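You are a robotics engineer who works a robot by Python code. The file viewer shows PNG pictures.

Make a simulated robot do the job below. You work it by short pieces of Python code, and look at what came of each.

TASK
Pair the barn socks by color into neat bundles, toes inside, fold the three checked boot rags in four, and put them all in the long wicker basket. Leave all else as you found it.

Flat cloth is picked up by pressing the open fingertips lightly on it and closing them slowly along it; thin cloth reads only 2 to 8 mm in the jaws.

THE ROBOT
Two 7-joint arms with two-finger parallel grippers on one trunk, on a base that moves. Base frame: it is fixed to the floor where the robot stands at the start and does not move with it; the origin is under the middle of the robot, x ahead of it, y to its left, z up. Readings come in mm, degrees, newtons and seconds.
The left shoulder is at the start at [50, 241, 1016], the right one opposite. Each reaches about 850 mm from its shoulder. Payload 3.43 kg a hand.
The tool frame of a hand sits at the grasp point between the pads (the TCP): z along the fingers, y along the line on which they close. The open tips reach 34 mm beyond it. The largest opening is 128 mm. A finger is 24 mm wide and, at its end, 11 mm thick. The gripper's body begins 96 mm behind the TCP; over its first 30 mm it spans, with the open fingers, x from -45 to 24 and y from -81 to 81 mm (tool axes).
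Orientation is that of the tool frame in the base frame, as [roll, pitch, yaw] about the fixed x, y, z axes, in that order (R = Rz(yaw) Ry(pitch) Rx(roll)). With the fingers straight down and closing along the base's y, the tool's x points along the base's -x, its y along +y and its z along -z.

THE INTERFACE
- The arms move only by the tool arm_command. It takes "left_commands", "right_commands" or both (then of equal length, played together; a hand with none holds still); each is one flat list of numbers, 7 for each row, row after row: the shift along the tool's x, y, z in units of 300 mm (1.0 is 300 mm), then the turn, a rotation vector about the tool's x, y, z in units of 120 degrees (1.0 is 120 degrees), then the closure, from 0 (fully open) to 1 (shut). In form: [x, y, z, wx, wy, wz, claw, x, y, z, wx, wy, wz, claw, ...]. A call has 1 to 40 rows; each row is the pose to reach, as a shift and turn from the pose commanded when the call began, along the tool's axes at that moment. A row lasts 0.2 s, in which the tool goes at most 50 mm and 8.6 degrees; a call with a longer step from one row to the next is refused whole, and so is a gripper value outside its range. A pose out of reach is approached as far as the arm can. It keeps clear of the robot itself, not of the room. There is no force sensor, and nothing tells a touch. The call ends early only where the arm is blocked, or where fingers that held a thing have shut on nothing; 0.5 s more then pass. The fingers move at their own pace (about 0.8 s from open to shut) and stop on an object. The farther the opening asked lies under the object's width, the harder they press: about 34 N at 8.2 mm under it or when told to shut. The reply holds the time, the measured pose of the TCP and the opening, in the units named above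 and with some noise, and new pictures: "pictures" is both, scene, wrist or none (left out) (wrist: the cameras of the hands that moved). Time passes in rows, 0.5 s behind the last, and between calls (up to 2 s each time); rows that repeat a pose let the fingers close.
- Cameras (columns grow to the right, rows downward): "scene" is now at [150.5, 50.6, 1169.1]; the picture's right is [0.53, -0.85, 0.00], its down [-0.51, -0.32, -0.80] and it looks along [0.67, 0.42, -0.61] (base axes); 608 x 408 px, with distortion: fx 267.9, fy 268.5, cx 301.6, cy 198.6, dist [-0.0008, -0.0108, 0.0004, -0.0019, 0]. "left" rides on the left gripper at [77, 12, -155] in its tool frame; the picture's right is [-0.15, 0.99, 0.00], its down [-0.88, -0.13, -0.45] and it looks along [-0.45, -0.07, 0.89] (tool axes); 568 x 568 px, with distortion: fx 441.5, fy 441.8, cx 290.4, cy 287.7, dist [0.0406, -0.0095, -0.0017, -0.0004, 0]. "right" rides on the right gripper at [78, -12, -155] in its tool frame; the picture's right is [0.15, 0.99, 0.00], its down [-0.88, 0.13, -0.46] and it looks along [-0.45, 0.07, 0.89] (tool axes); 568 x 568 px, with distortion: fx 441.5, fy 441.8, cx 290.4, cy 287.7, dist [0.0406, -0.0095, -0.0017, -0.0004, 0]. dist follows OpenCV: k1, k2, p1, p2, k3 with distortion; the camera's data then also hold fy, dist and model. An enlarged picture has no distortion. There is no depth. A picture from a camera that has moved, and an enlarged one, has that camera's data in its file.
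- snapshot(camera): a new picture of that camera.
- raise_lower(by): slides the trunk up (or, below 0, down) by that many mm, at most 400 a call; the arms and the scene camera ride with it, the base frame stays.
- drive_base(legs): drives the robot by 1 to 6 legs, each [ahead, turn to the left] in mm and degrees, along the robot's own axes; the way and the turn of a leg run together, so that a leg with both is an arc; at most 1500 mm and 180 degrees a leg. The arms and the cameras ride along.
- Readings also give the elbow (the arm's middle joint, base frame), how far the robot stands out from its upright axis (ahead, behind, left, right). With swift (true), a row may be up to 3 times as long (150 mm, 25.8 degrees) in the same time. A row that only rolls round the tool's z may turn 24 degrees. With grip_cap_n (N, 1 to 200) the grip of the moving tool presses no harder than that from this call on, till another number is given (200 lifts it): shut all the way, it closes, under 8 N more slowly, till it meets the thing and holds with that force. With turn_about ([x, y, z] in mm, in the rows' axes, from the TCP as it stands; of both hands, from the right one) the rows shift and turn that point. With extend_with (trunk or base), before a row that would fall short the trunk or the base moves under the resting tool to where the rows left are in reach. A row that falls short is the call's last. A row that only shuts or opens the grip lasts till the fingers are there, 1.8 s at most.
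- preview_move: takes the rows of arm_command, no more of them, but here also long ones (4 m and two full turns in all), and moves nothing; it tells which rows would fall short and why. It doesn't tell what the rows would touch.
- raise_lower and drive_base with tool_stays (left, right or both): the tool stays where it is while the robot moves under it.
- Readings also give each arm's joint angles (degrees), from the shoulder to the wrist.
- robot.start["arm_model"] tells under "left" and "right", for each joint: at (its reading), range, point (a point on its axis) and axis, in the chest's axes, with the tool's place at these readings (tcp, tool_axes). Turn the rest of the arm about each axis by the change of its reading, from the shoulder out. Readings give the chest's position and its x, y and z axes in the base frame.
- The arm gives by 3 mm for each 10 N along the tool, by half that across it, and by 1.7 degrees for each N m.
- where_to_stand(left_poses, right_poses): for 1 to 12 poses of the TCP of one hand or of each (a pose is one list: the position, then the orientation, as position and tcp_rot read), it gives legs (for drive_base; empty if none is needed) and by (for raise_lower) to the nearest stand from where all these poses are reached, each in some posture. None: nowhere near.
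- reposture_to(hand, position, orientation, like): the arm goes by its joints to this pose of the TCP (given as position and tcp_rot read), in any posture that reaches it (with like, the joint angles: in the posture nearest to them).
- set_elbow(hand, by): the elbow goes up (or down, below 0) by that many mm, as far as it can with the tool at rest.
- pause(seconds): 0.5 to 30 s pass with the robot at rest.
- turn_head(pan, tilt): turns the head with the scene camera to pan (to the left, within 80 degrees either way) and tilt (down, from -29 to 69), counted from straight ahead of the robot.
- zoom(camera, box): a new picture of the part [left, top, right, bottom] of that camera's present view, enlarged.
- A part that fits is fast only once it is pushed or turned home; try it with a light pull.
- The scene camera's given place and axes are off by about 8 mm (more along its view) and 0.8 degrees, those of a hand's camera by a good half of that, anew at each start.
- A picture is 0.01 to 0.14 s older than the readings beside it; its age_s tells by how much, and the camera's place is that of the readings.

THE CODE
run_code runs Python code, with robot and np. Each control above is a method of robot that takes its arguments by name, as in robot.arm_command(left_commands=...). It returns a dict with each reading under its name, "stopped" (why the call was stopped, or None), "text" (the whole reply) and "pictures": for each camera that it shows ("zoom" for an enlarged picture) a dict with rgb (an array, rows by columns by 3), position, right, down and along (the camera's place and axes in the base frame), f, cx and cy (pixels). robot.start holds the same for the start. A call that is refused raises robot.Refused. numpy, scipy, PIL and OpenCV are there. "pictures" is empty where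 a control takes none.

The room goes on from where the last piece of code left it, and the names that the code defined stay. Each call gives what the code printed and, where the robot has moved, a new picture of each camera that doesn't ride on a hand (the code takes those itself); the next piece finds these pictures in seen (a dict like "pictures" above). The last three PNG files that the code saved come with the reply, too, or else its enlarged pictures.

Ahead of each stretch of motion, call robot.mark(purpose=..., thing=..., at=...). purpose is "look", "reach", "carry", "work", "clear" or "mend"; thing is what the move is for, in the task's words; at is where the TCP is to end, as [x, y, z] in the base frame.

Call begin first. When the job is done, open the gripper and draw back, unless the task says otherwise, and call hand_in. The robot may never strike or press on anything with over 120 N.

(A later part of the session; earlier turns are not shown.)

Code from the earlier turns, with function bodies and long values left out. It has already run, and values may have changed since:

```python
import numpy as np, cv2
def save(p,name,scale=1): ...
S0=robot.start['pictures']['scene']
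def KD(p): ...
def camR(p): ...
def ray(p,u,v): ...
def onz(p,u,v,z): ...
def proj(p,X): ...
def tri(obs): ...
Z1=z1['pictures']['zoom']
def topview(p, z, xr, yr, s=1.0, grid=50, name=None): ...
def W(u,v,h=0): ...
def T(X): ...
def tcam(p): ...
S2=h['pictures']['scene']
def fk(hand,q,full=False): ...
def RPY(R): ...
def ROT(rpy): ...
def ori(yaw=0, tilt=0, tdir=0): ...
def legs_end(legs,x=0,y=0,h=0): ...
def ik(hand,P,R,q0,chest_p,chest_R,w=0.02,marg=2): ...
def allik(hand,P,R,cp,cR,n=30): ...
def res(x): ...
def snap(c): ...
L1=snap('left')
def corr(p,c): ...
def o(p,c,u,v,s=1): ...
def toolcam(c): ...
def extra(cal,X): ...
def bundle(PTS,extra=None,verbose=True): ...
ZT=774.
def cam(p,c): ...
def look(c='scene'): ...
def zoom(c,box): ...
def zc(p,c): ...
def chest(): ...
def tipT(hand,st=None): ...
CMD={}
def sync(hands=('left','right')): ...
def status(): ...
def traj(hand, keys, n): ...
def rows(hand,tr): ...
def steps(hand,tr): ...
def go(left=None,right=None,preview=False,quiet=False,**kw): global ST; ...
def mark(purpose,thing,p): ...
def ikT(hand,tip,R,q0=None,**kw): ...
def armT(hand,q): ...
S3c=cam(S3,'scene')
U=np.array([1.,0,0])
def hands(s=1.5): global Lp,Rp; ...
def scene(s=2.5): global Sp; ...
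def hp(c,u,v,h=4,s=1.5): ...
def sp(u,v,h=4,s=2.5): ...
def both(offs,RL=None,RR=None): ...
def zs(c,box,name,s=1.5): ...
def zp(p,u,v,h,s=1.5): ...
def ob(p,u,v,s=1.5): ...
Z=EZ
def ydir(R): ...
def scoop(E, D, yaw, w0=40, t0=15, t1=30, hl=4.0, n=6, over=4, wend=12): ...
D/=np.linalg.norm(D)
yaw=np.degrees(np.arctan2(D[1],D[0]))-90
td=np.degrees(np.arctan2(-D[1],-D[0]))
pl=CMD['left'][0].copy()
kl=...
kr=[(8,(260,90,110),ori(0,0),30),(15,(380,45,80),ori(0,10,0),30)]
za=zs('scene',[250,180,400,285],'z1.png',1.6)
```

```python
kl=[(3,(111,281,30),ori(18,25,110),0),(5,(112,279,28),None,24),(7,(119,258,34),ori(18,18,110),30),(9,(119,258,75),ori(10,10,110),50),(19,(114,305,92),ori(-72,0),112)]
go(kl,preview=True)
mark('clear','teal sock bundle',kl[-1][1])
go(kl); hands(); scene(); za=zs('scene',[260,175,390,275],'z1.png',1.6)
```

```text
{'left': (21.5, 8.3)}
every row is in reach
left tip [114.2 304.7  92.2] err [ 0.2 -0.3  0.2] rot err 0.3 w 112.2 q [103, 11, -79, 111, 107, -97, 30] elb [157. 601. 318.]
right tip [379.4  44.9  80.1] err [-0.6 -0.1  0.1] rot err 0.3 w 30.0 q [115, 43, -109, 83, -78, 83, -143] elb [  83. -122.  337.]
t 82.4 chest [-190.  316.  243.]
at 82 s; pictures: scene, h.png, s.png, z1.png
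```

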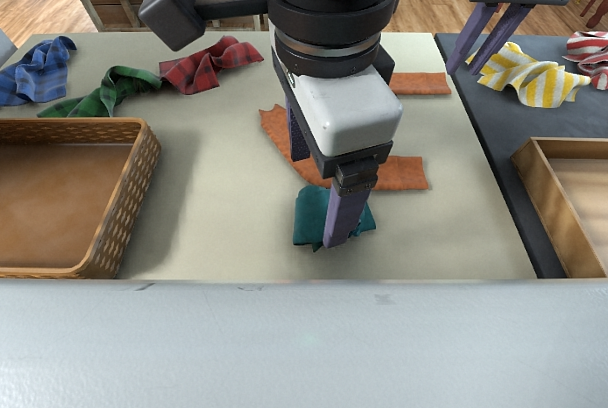

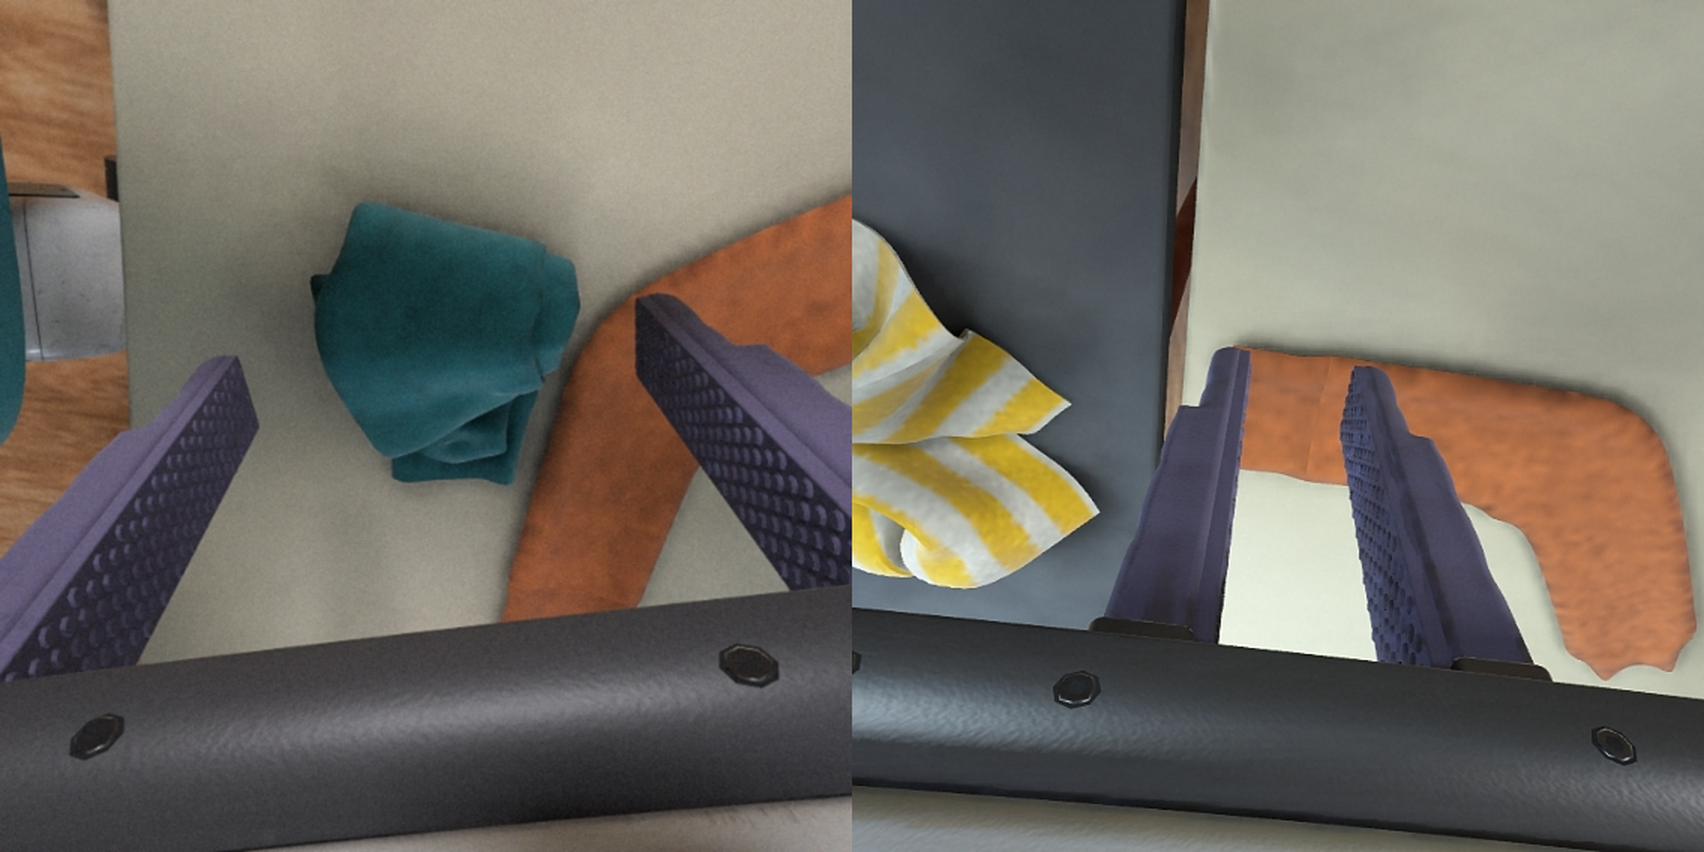

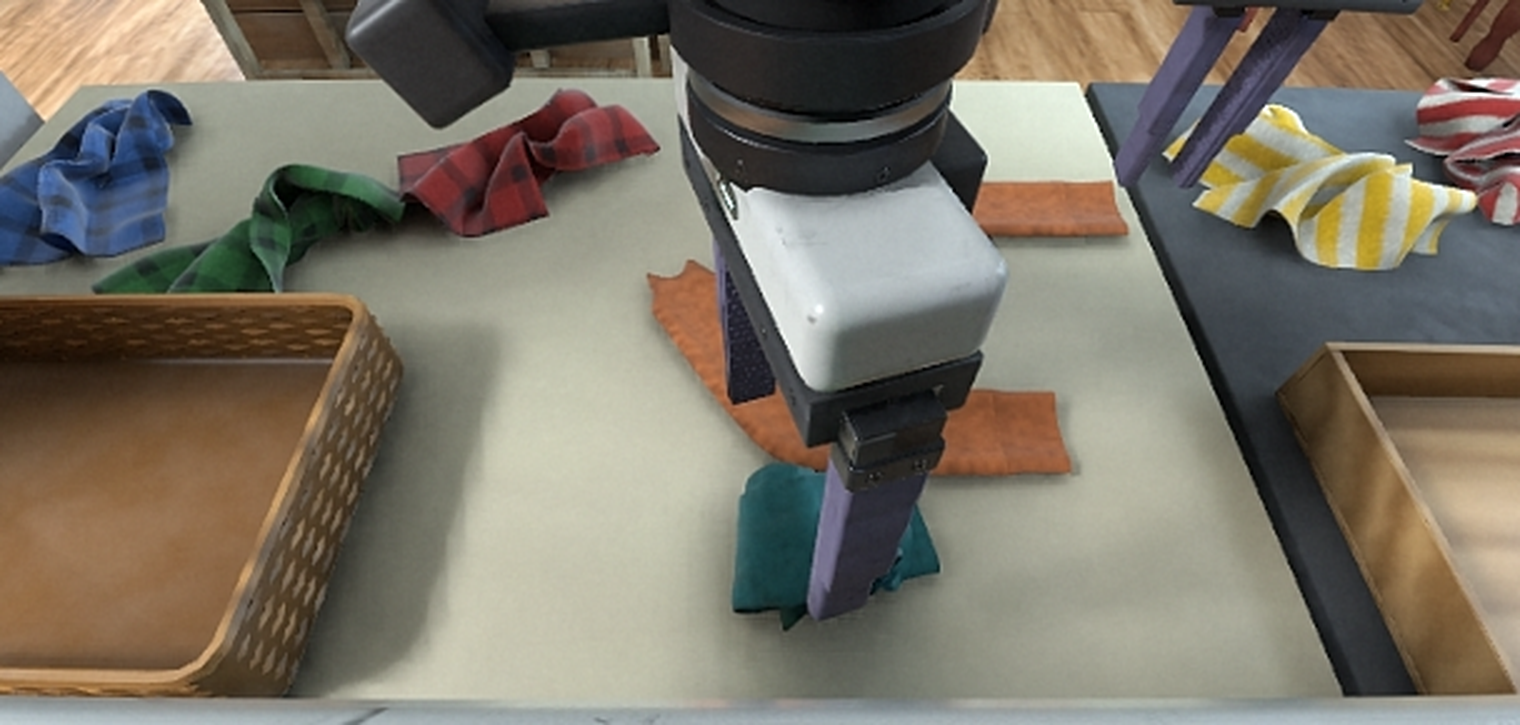

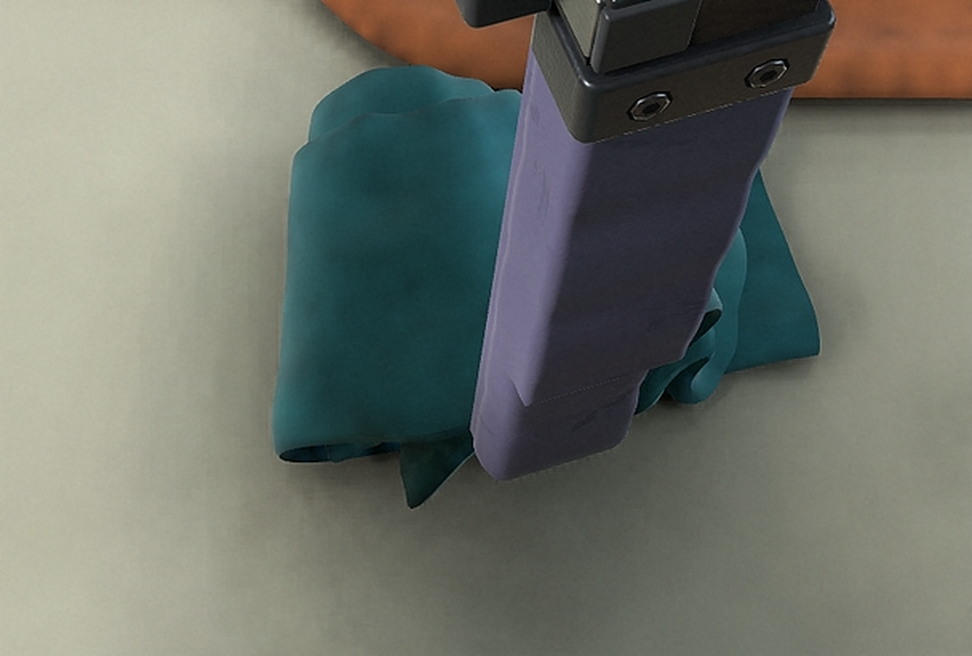

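```python
zb=zs('left',[190,120,410,340],'z2.png',1.5)
print(tri([ob(za,411,507,1.6),ob(Lp,312,278)]),tri([ob(za,277,450,1.6),ob(Lp,358,205)]),tri([ob(za,295,152,1.6),ob(Lp,544,244)]),tri([ob(za,818,353,1.6),ob(Lp,394,479)]))
topview(Lp,25,(40,220),(190,370),4,name='t.png',grid=20)
```

```text
(array([ 66.8, 304.9,  23.3]), [0.1, 0.1]) (array([ 80.5, 332.6,  18.7]), [0.1, 0.1]) (array([149.7, 330.6,  23.1]), [0.9, 0.9]) (array([109.4, 212.5,   5.7]), [0.6, 0.6])
at 82 s; pictures: z2.png, t.png
```

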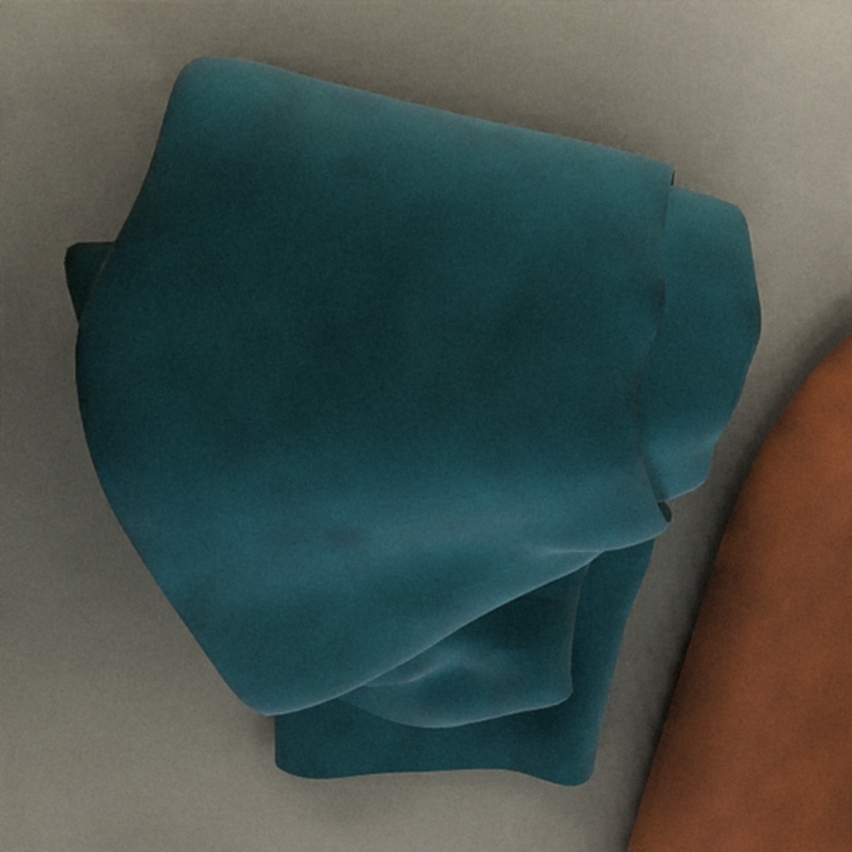

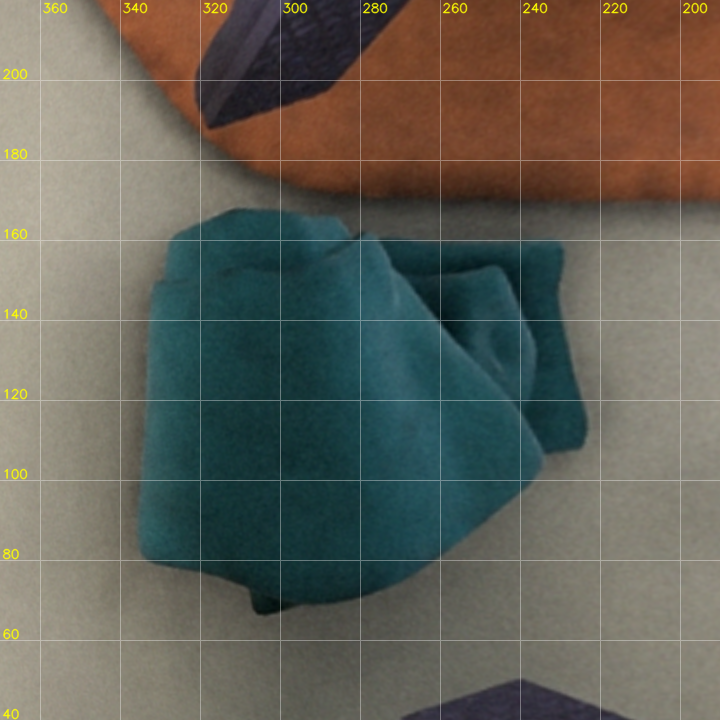

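```python
S0c=cam(S0,'scene'); L1c=cam(L1,'left'); Z1c=cam(Z1,'scene')
def o25(p,u,v): return (p,(u+.5)/2.5-.5,(v+.5)/2.5-.5)
print('rim br',tri([o25(S0c,572,368),o25(S3c,357,298),ob(L1c,120,290)]))
for h in (70,78):
    print(h,[zp(S0c,u,v,h,2.5) for u,v in ((80,412),(277,325),(573,368),(432,495))])
print('floor br',tri([o25(S3c,335,360),ob(L1c,165,252)]), 'floor bl',zp(S0c,293,362,12,2.5),'table fl',zp(S0c,61,483,6,2.5),zp(Z1c,160,124,6,1))
print('wall',[zp(S0c,u,v,-ZT+5,2.5) for u,v in ((385,775),(500,625))],[zp(cam(S2,'scene'),u,v,-ZT+100,2.5) for u,v in ((143,505),(100,688))])
topview(S3c,70,(0,350),(520,900),2,name='t.png')
topview(L1c,10,(250,650),(450,950),2,name='t2.png')
```

```text
rim br (array([273. , 575.8,  62.8]), [2.1, 1.0, 1.2])
70 [array([ 29.7, 986.7,  70. ]), array([258.9, 981.6,  70. ]), array([263.9, 566.1,  70. ]), array([ 22.5, 555.4,  70. ])]
78 [array([ 21.3, 966.6,  78. ]), array([244.9, 961.6,  78. ]), array([249.8, 556.3,  78. ]), array([ 14.2, 545.8,  78. ])]
floor br (array([255.8, 595. ,  34.1]), [9.3, 9.3]) floor bl [270.7 999.1  12. ] table fl [ -10.8 1008.4    6. ] [631.9 997.4   6. ]
wall [array([ 130. , 1043.4, -769. ]), array([ 516.8, 1062.3, -769. ])] [array([ 520.8, 1048. , -674. ]), array([ 181.6, 1048.1, -674. ])]
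at 82 s; pictures: t.png, t2.png
```

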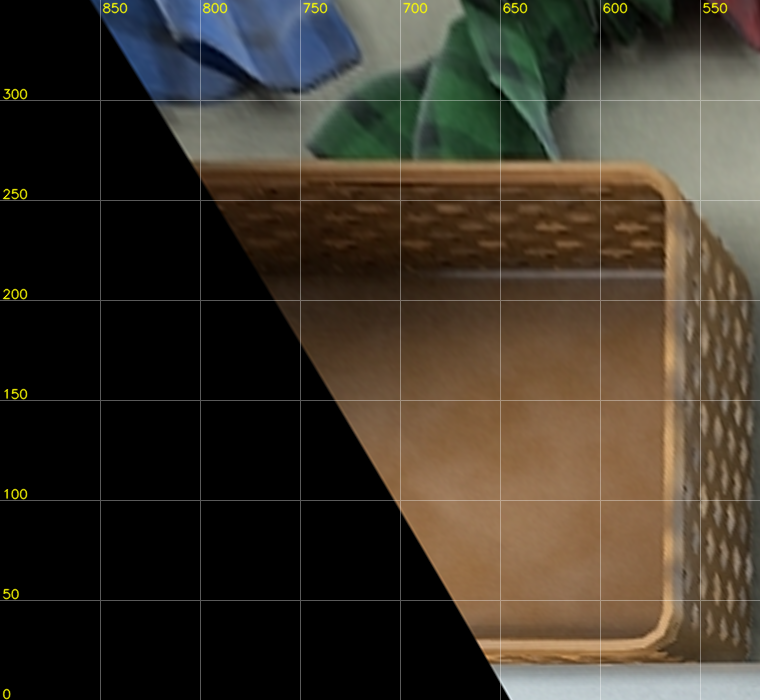

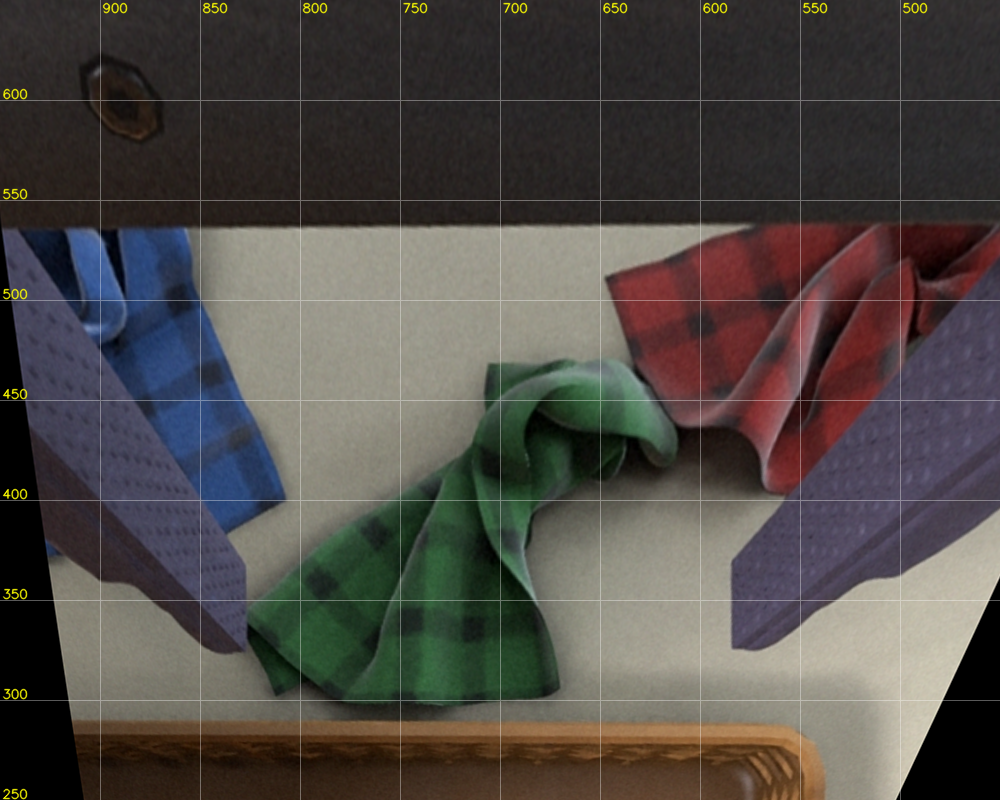

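```python
Rb=ori(-86,0); c=np.array([112,293,0.])
mark('reach','teal sock bundle',c+Z*8)
go([(3,c+Z*45,Rb,108),(5,c+Z*24,None,106),(7,c+Z*2*0+U*3+Z*18,None,88),(9,c+U*5+Z*8,None,84),(14,c+U*6+Z*8,None,42),(15,None,None,42)],grip_cap_n=5)
hands(); scene()
```

```text
left tip [118.3 292.8   7.9] err [ 0.3 -0.2 -0.1] rot err 0.1 w 41.0 q [95, 9, -88, 112, 96, -91, 17] elb [166. 590. 272.]
right tip [379.5  45.   80.1] err [-0.5 -0.   0.1] rot err 0.3 w 30.0 q [115, 43, -109, 83, -78, 83, -143] elb [  83. -121.  337.]
t 93.4 chest [-190.  316.  242.]
at 93 s; pictures: scene, h.png, s.png
```

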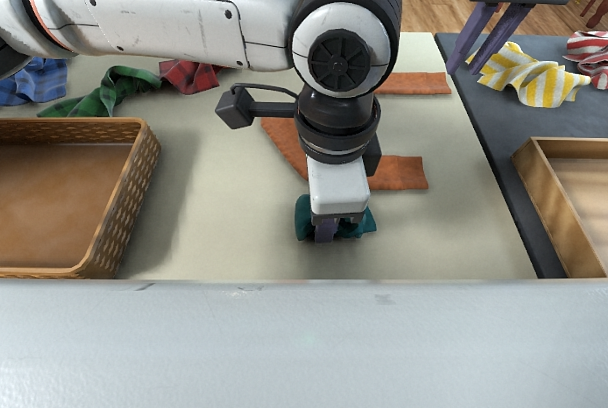

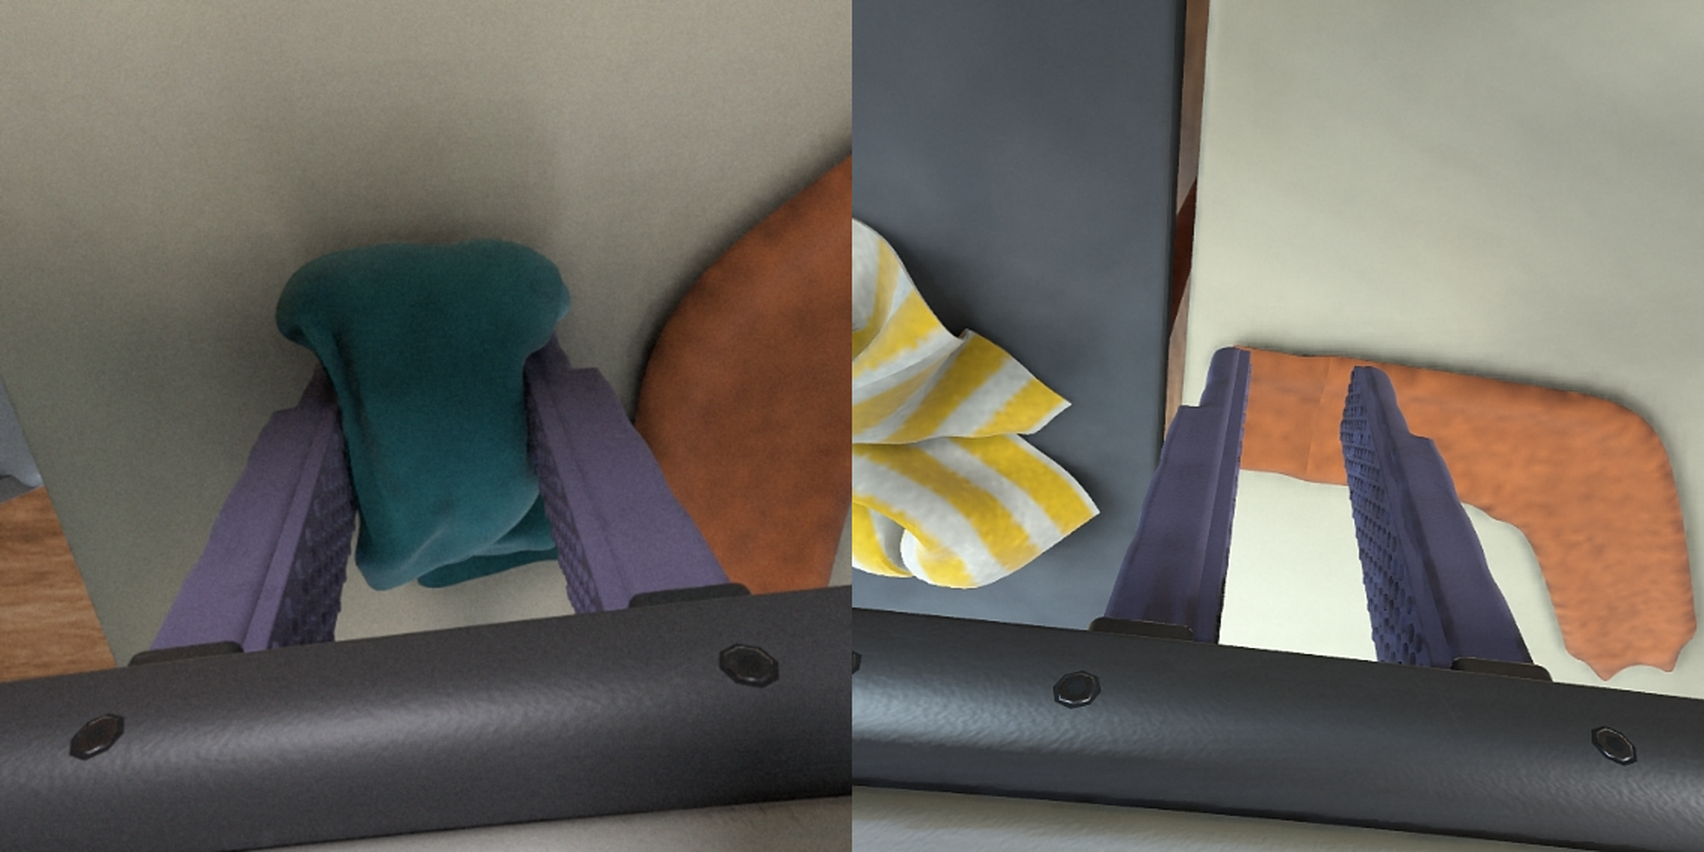

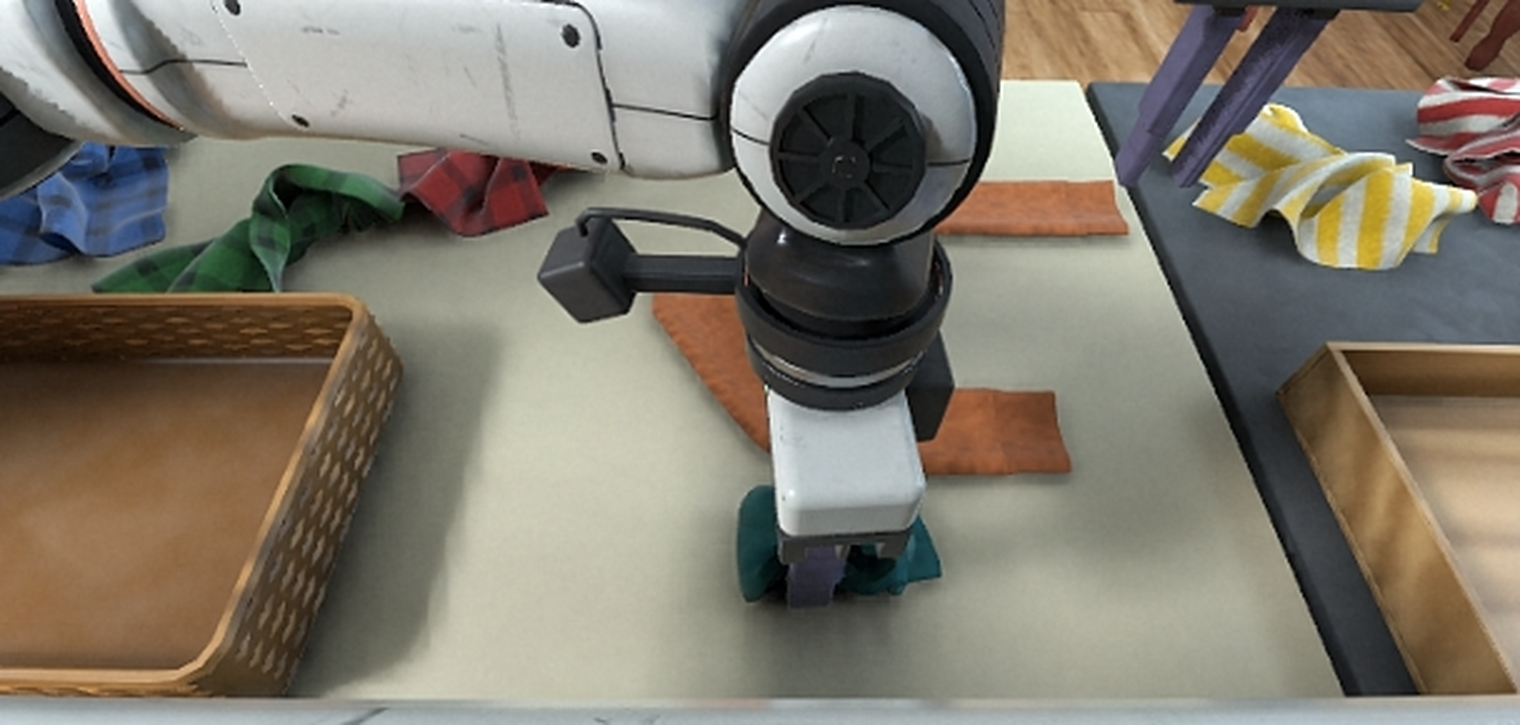

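```python
mark('carry','teal sock bundle to the basket',(112,400,115))
go([(1,c+U*6+Z*10,None,34),(2,c+U*6+Z*14,None,34),(6,(116,310,75),None,34),(10,(112,400,115),None,34)],grip_cap_n=12)
hands(); scene()
```

```text
left tip [112.4 399.8 115.2] err [ 0.4 -0.2  0.2] rot err 0.2 w 33.1 q [106, 29, -76, 122, 113, -100, 10] elb [126. 694. 323.]
right tip [379.5  45.   80.1] err [-0.5 -0.   0.1] rot err 0.3 w 30.0 q [115, 43, -109, 83, -78, 83, -143] elb [  83. -122.  337.]
t 95.9 chest [-190.  316.  243.]
at 96 s; pictures: scene, h.png, s.png
```

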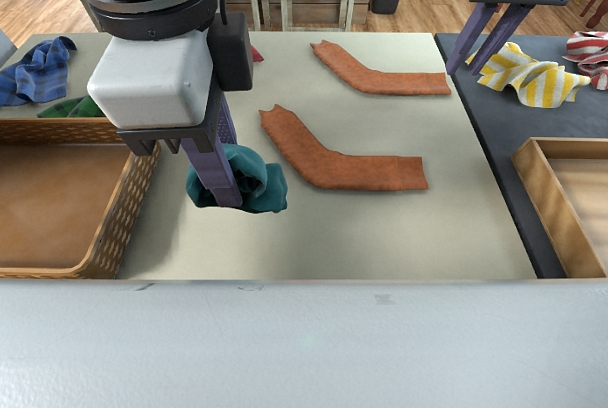

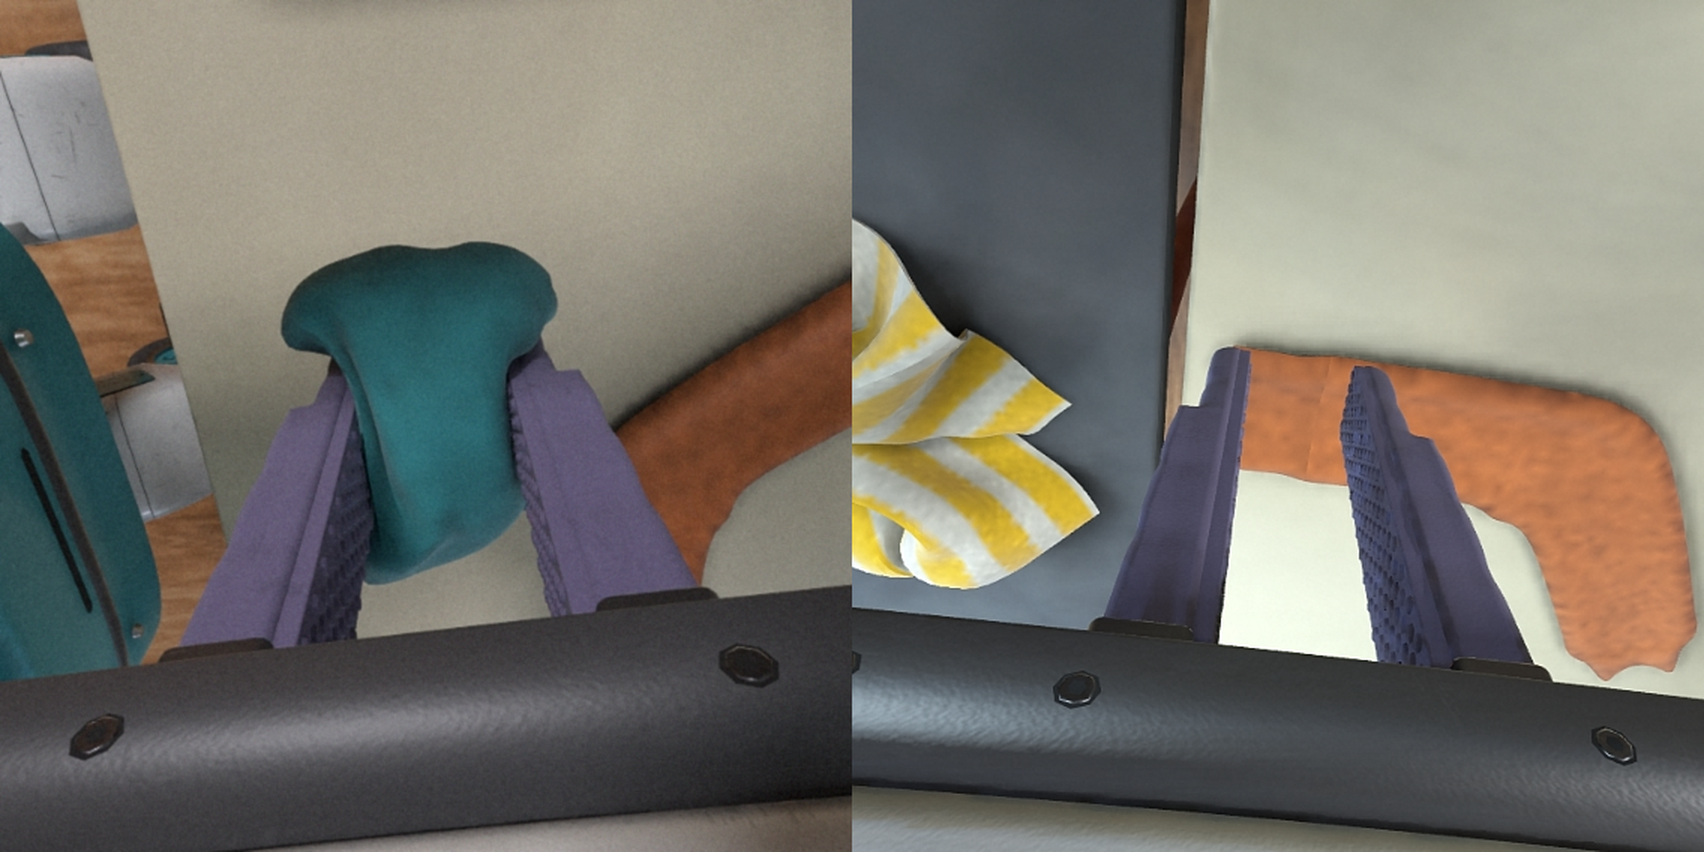

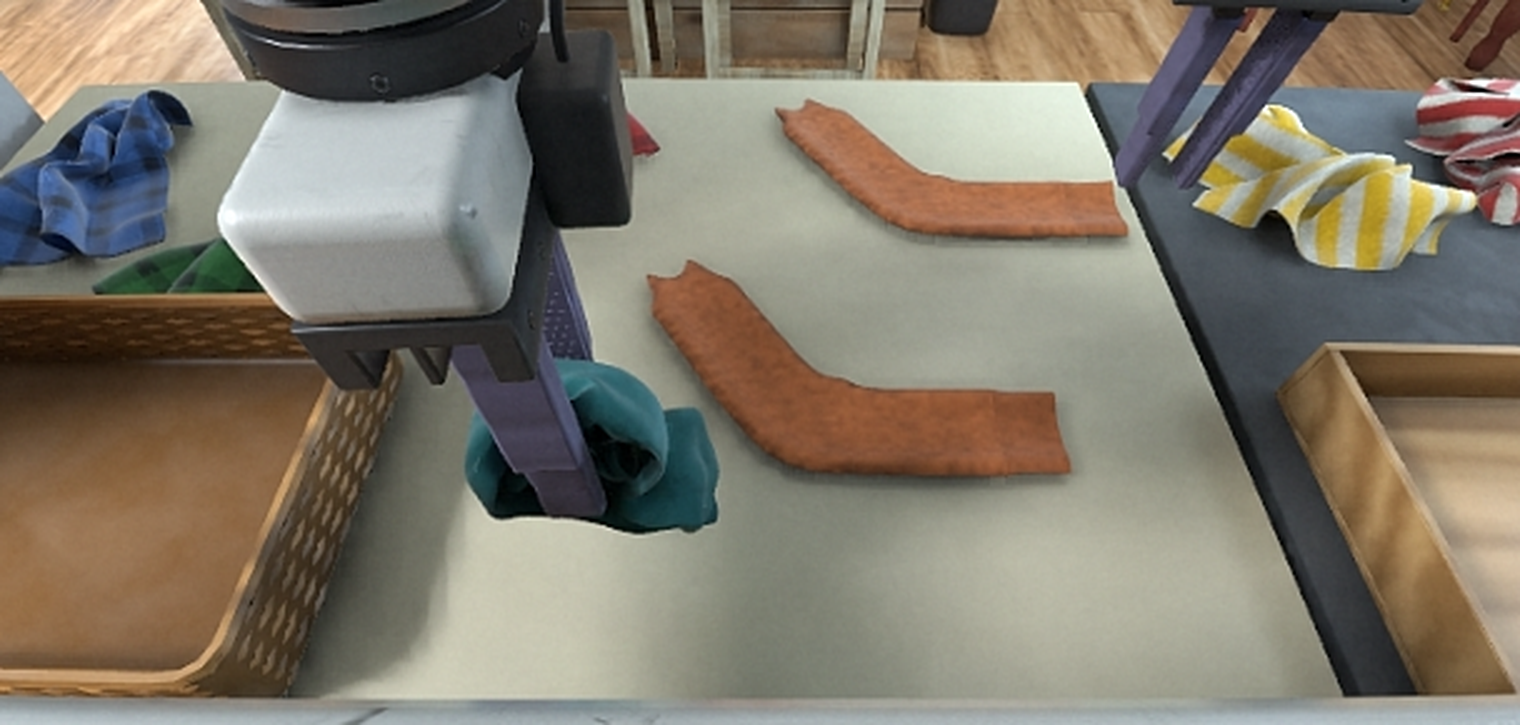

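```python
k=[(5,(140,590,130),None,34),(10,(112,780,105),None,34),(13,(99,832,50),ori(-88,0),34),(16,(97,850,17),None,34)]
go(k,preview=True)
mark('carry','teal sock bundle into the long wicker basket',k[-1][1])
go(k); hands()
```

```text
{'left': (47.1, 0.7)}
every row is in reach
left tip [ 97.2 850.   17.2] err [0.2 0.  0.2] rot err 0.2 w 33.1 q [92, 104, -83, 110, 93, -99, -82] elb [-199.  863.  241.]
right tip [379.5  44.9  80. ] err [-0.5 -0.1  0. ] rot err 0.3 w 30.0 q [115, 43, -109, 83, -78, 83, -143] elb [  83. -121.  336.]
t 100.0 chest [-190.  316.  240.]
at 100 s; pictures: scene, h.png
```

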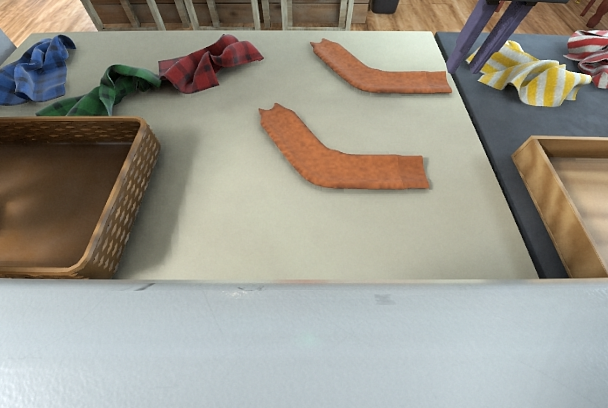

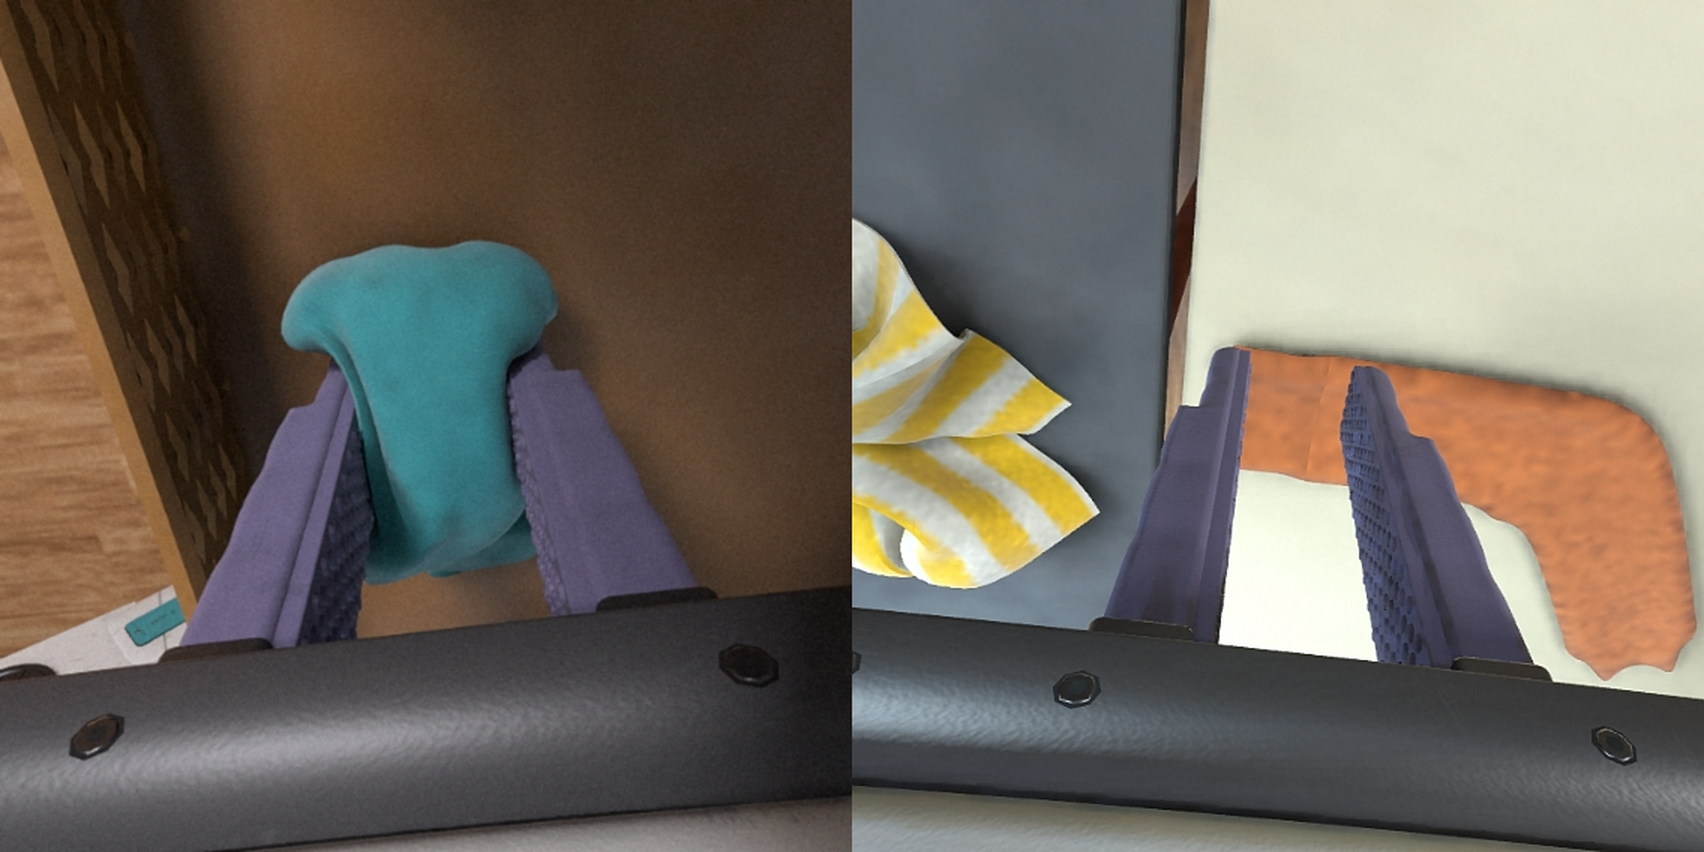

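```python
Rs=ori(-31,15,-31); cs=np.array([473,178,0.])+np.array([0.857,-0.515,0])*11
kl=[(1,(97,850,15),None,40),(3,None,None,84),(8,(105,845,110),None,88)]
kr=[(8,cs+Z*36,Rs,86)]
go(kl,kr,preview=True)
mark('clear','teal sock bundle',kl[-1][1])
go(kl,kr,grip_cap_n=200); hands(); scene()
```

```text
{'left': (25.5, 0.0), 'right': (28.4, 3.9)}
every row is in reach
left tip [105.5 845.  110. ] err [0.5 0.  0. ] rot err 0.3 w 86.7 q [96, 97, -70, 105, 97, -116, -79] elb [-164.  868.  247.]
right tip [482.2 172.4  35.2] err [-0.2  0.1 -0.8] rot err 0.4 w 86.2 q [104, 8, -111, 45, -80, 80, -113] elb [165.  55. 308.]
t 102.0 chest [-190.  316.  243.]
at 102 s; pictures: scene, h.png, s.png
```

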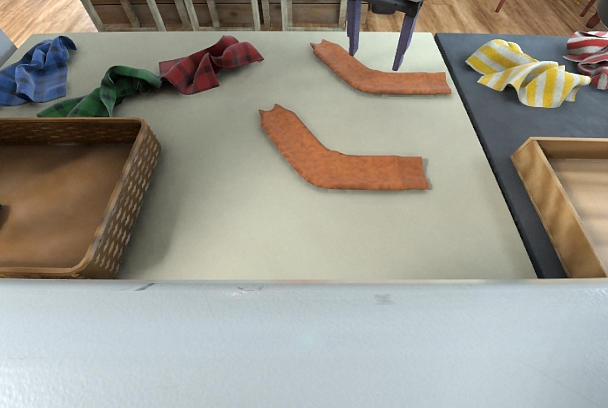

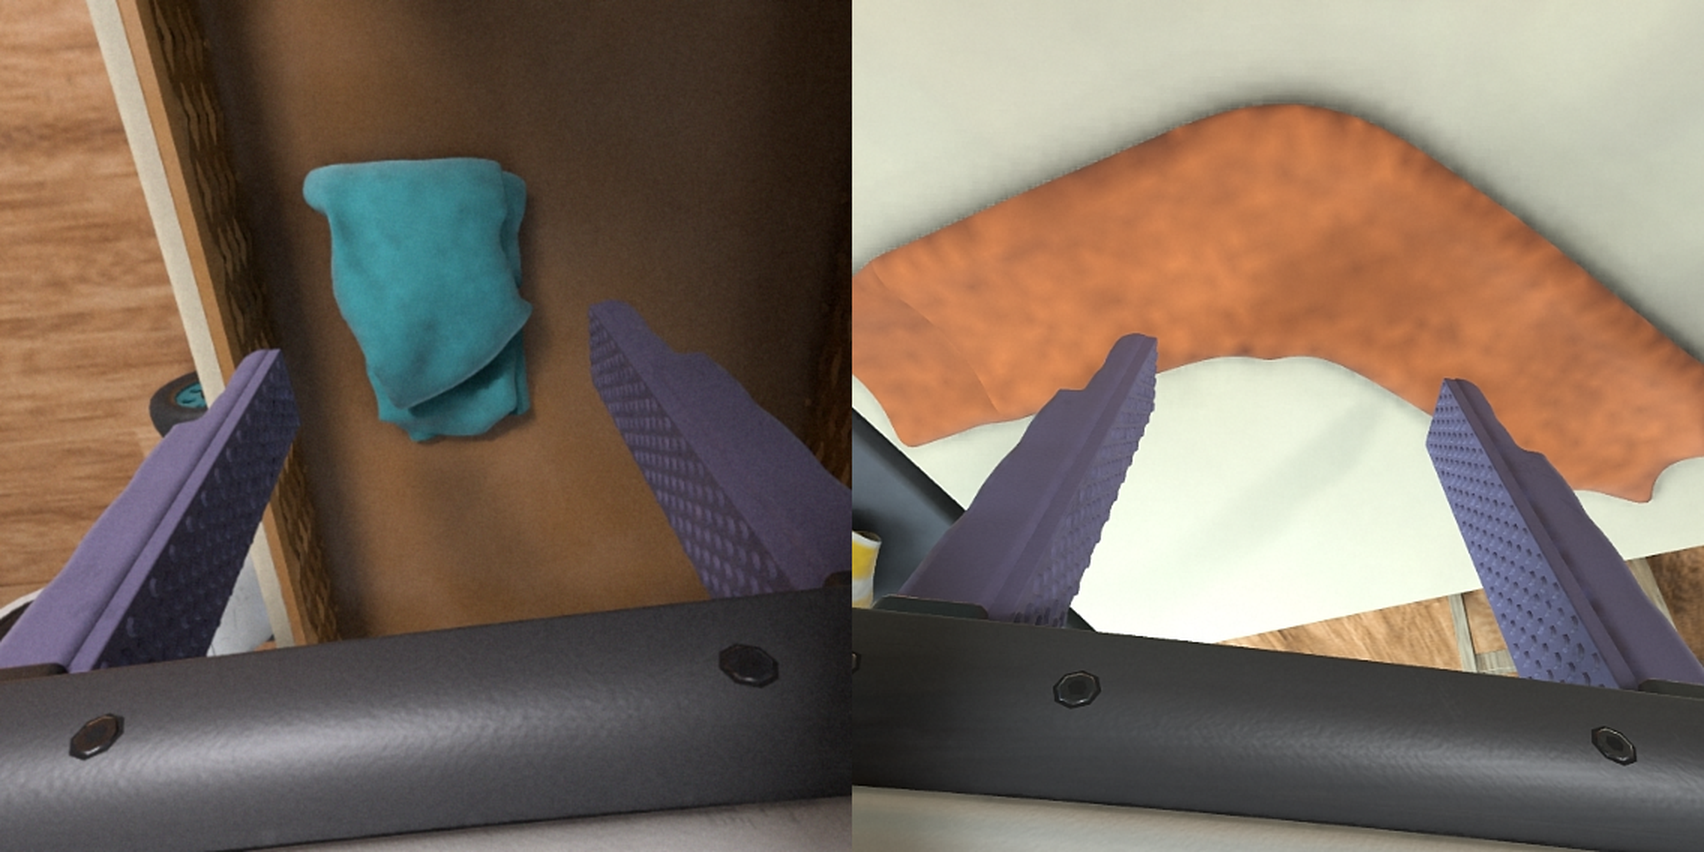

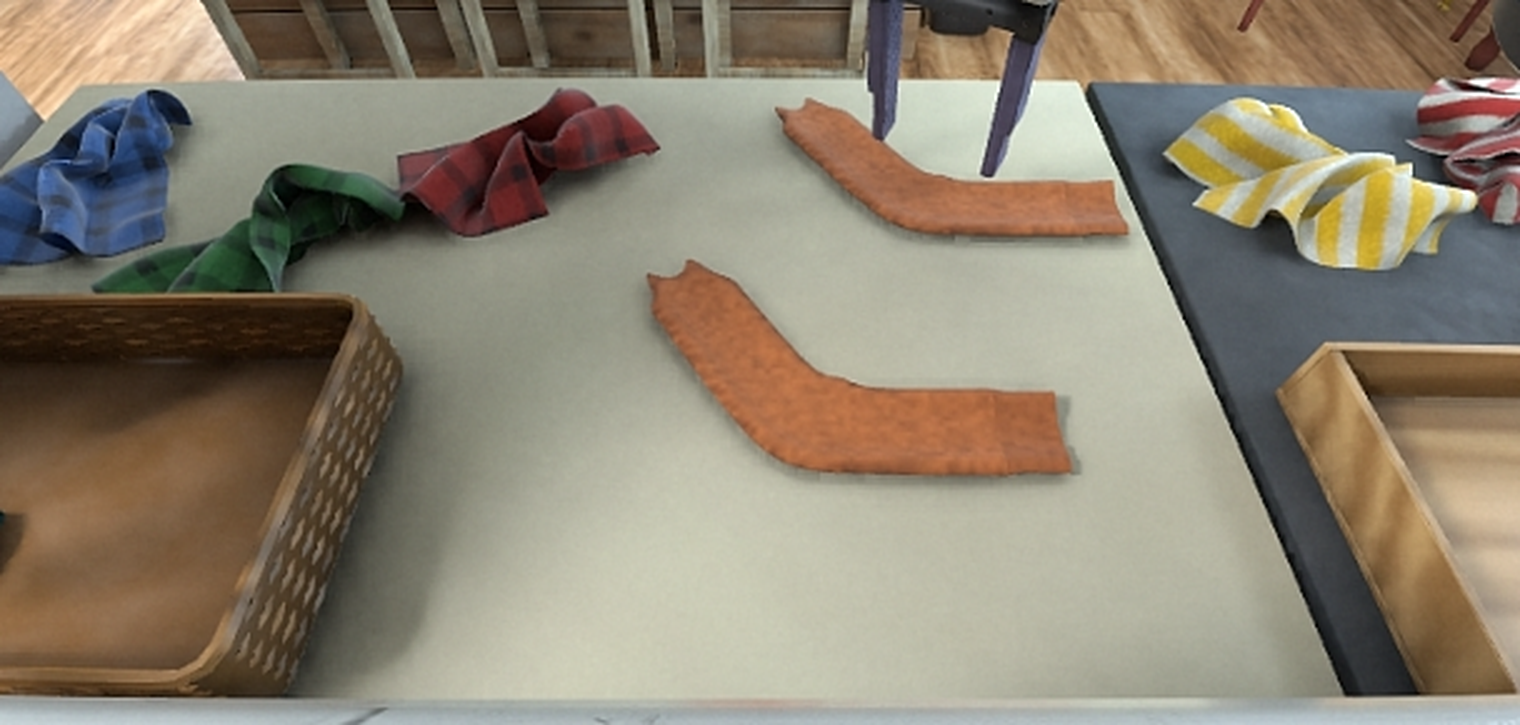

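```python
cs=np.array([475,173.,0]); sl=np.array([-117,52,0.])
kr=[(2,cs+Z*18),(4,cs+Z*10),(5,cs+Z*10),(15,cs+sl+Z*10),(16,cs+sl+Z*10)]
kl=[(8,(240,640,150),ori(-72,8,-57),50),(16,(385,420,120),ori(-57,17,-57),30)]
go(kl,kr,preview=True)
mark('work','slide the far orange barn sock into reach',cs+sl+Z*10)
go(kl,kr); hands(); scene()
```

```text
{'left': (40.1, 2.2), 'right': (17.1, 0.0)}
every row is in reach
left tip [385.1 419.5 119.9] err [ 0.1 -0.5 -0.1] rot err 0.2 w 29.4 q [96, 27, -74, 76, 93, -93, -8] elb [140. 685. 276.]
right tip [357.3 224.7  11.2] err [-0.7 -0.3  1.2] rot err 0.2 w 86.1 q [111, 16, -114, 86, -83, 77, -82] elb [149.   9. 342.]
t 105.9 chest [-190.  316.  241.]
at 106 s; pictures: scene, h.png, s.png
```

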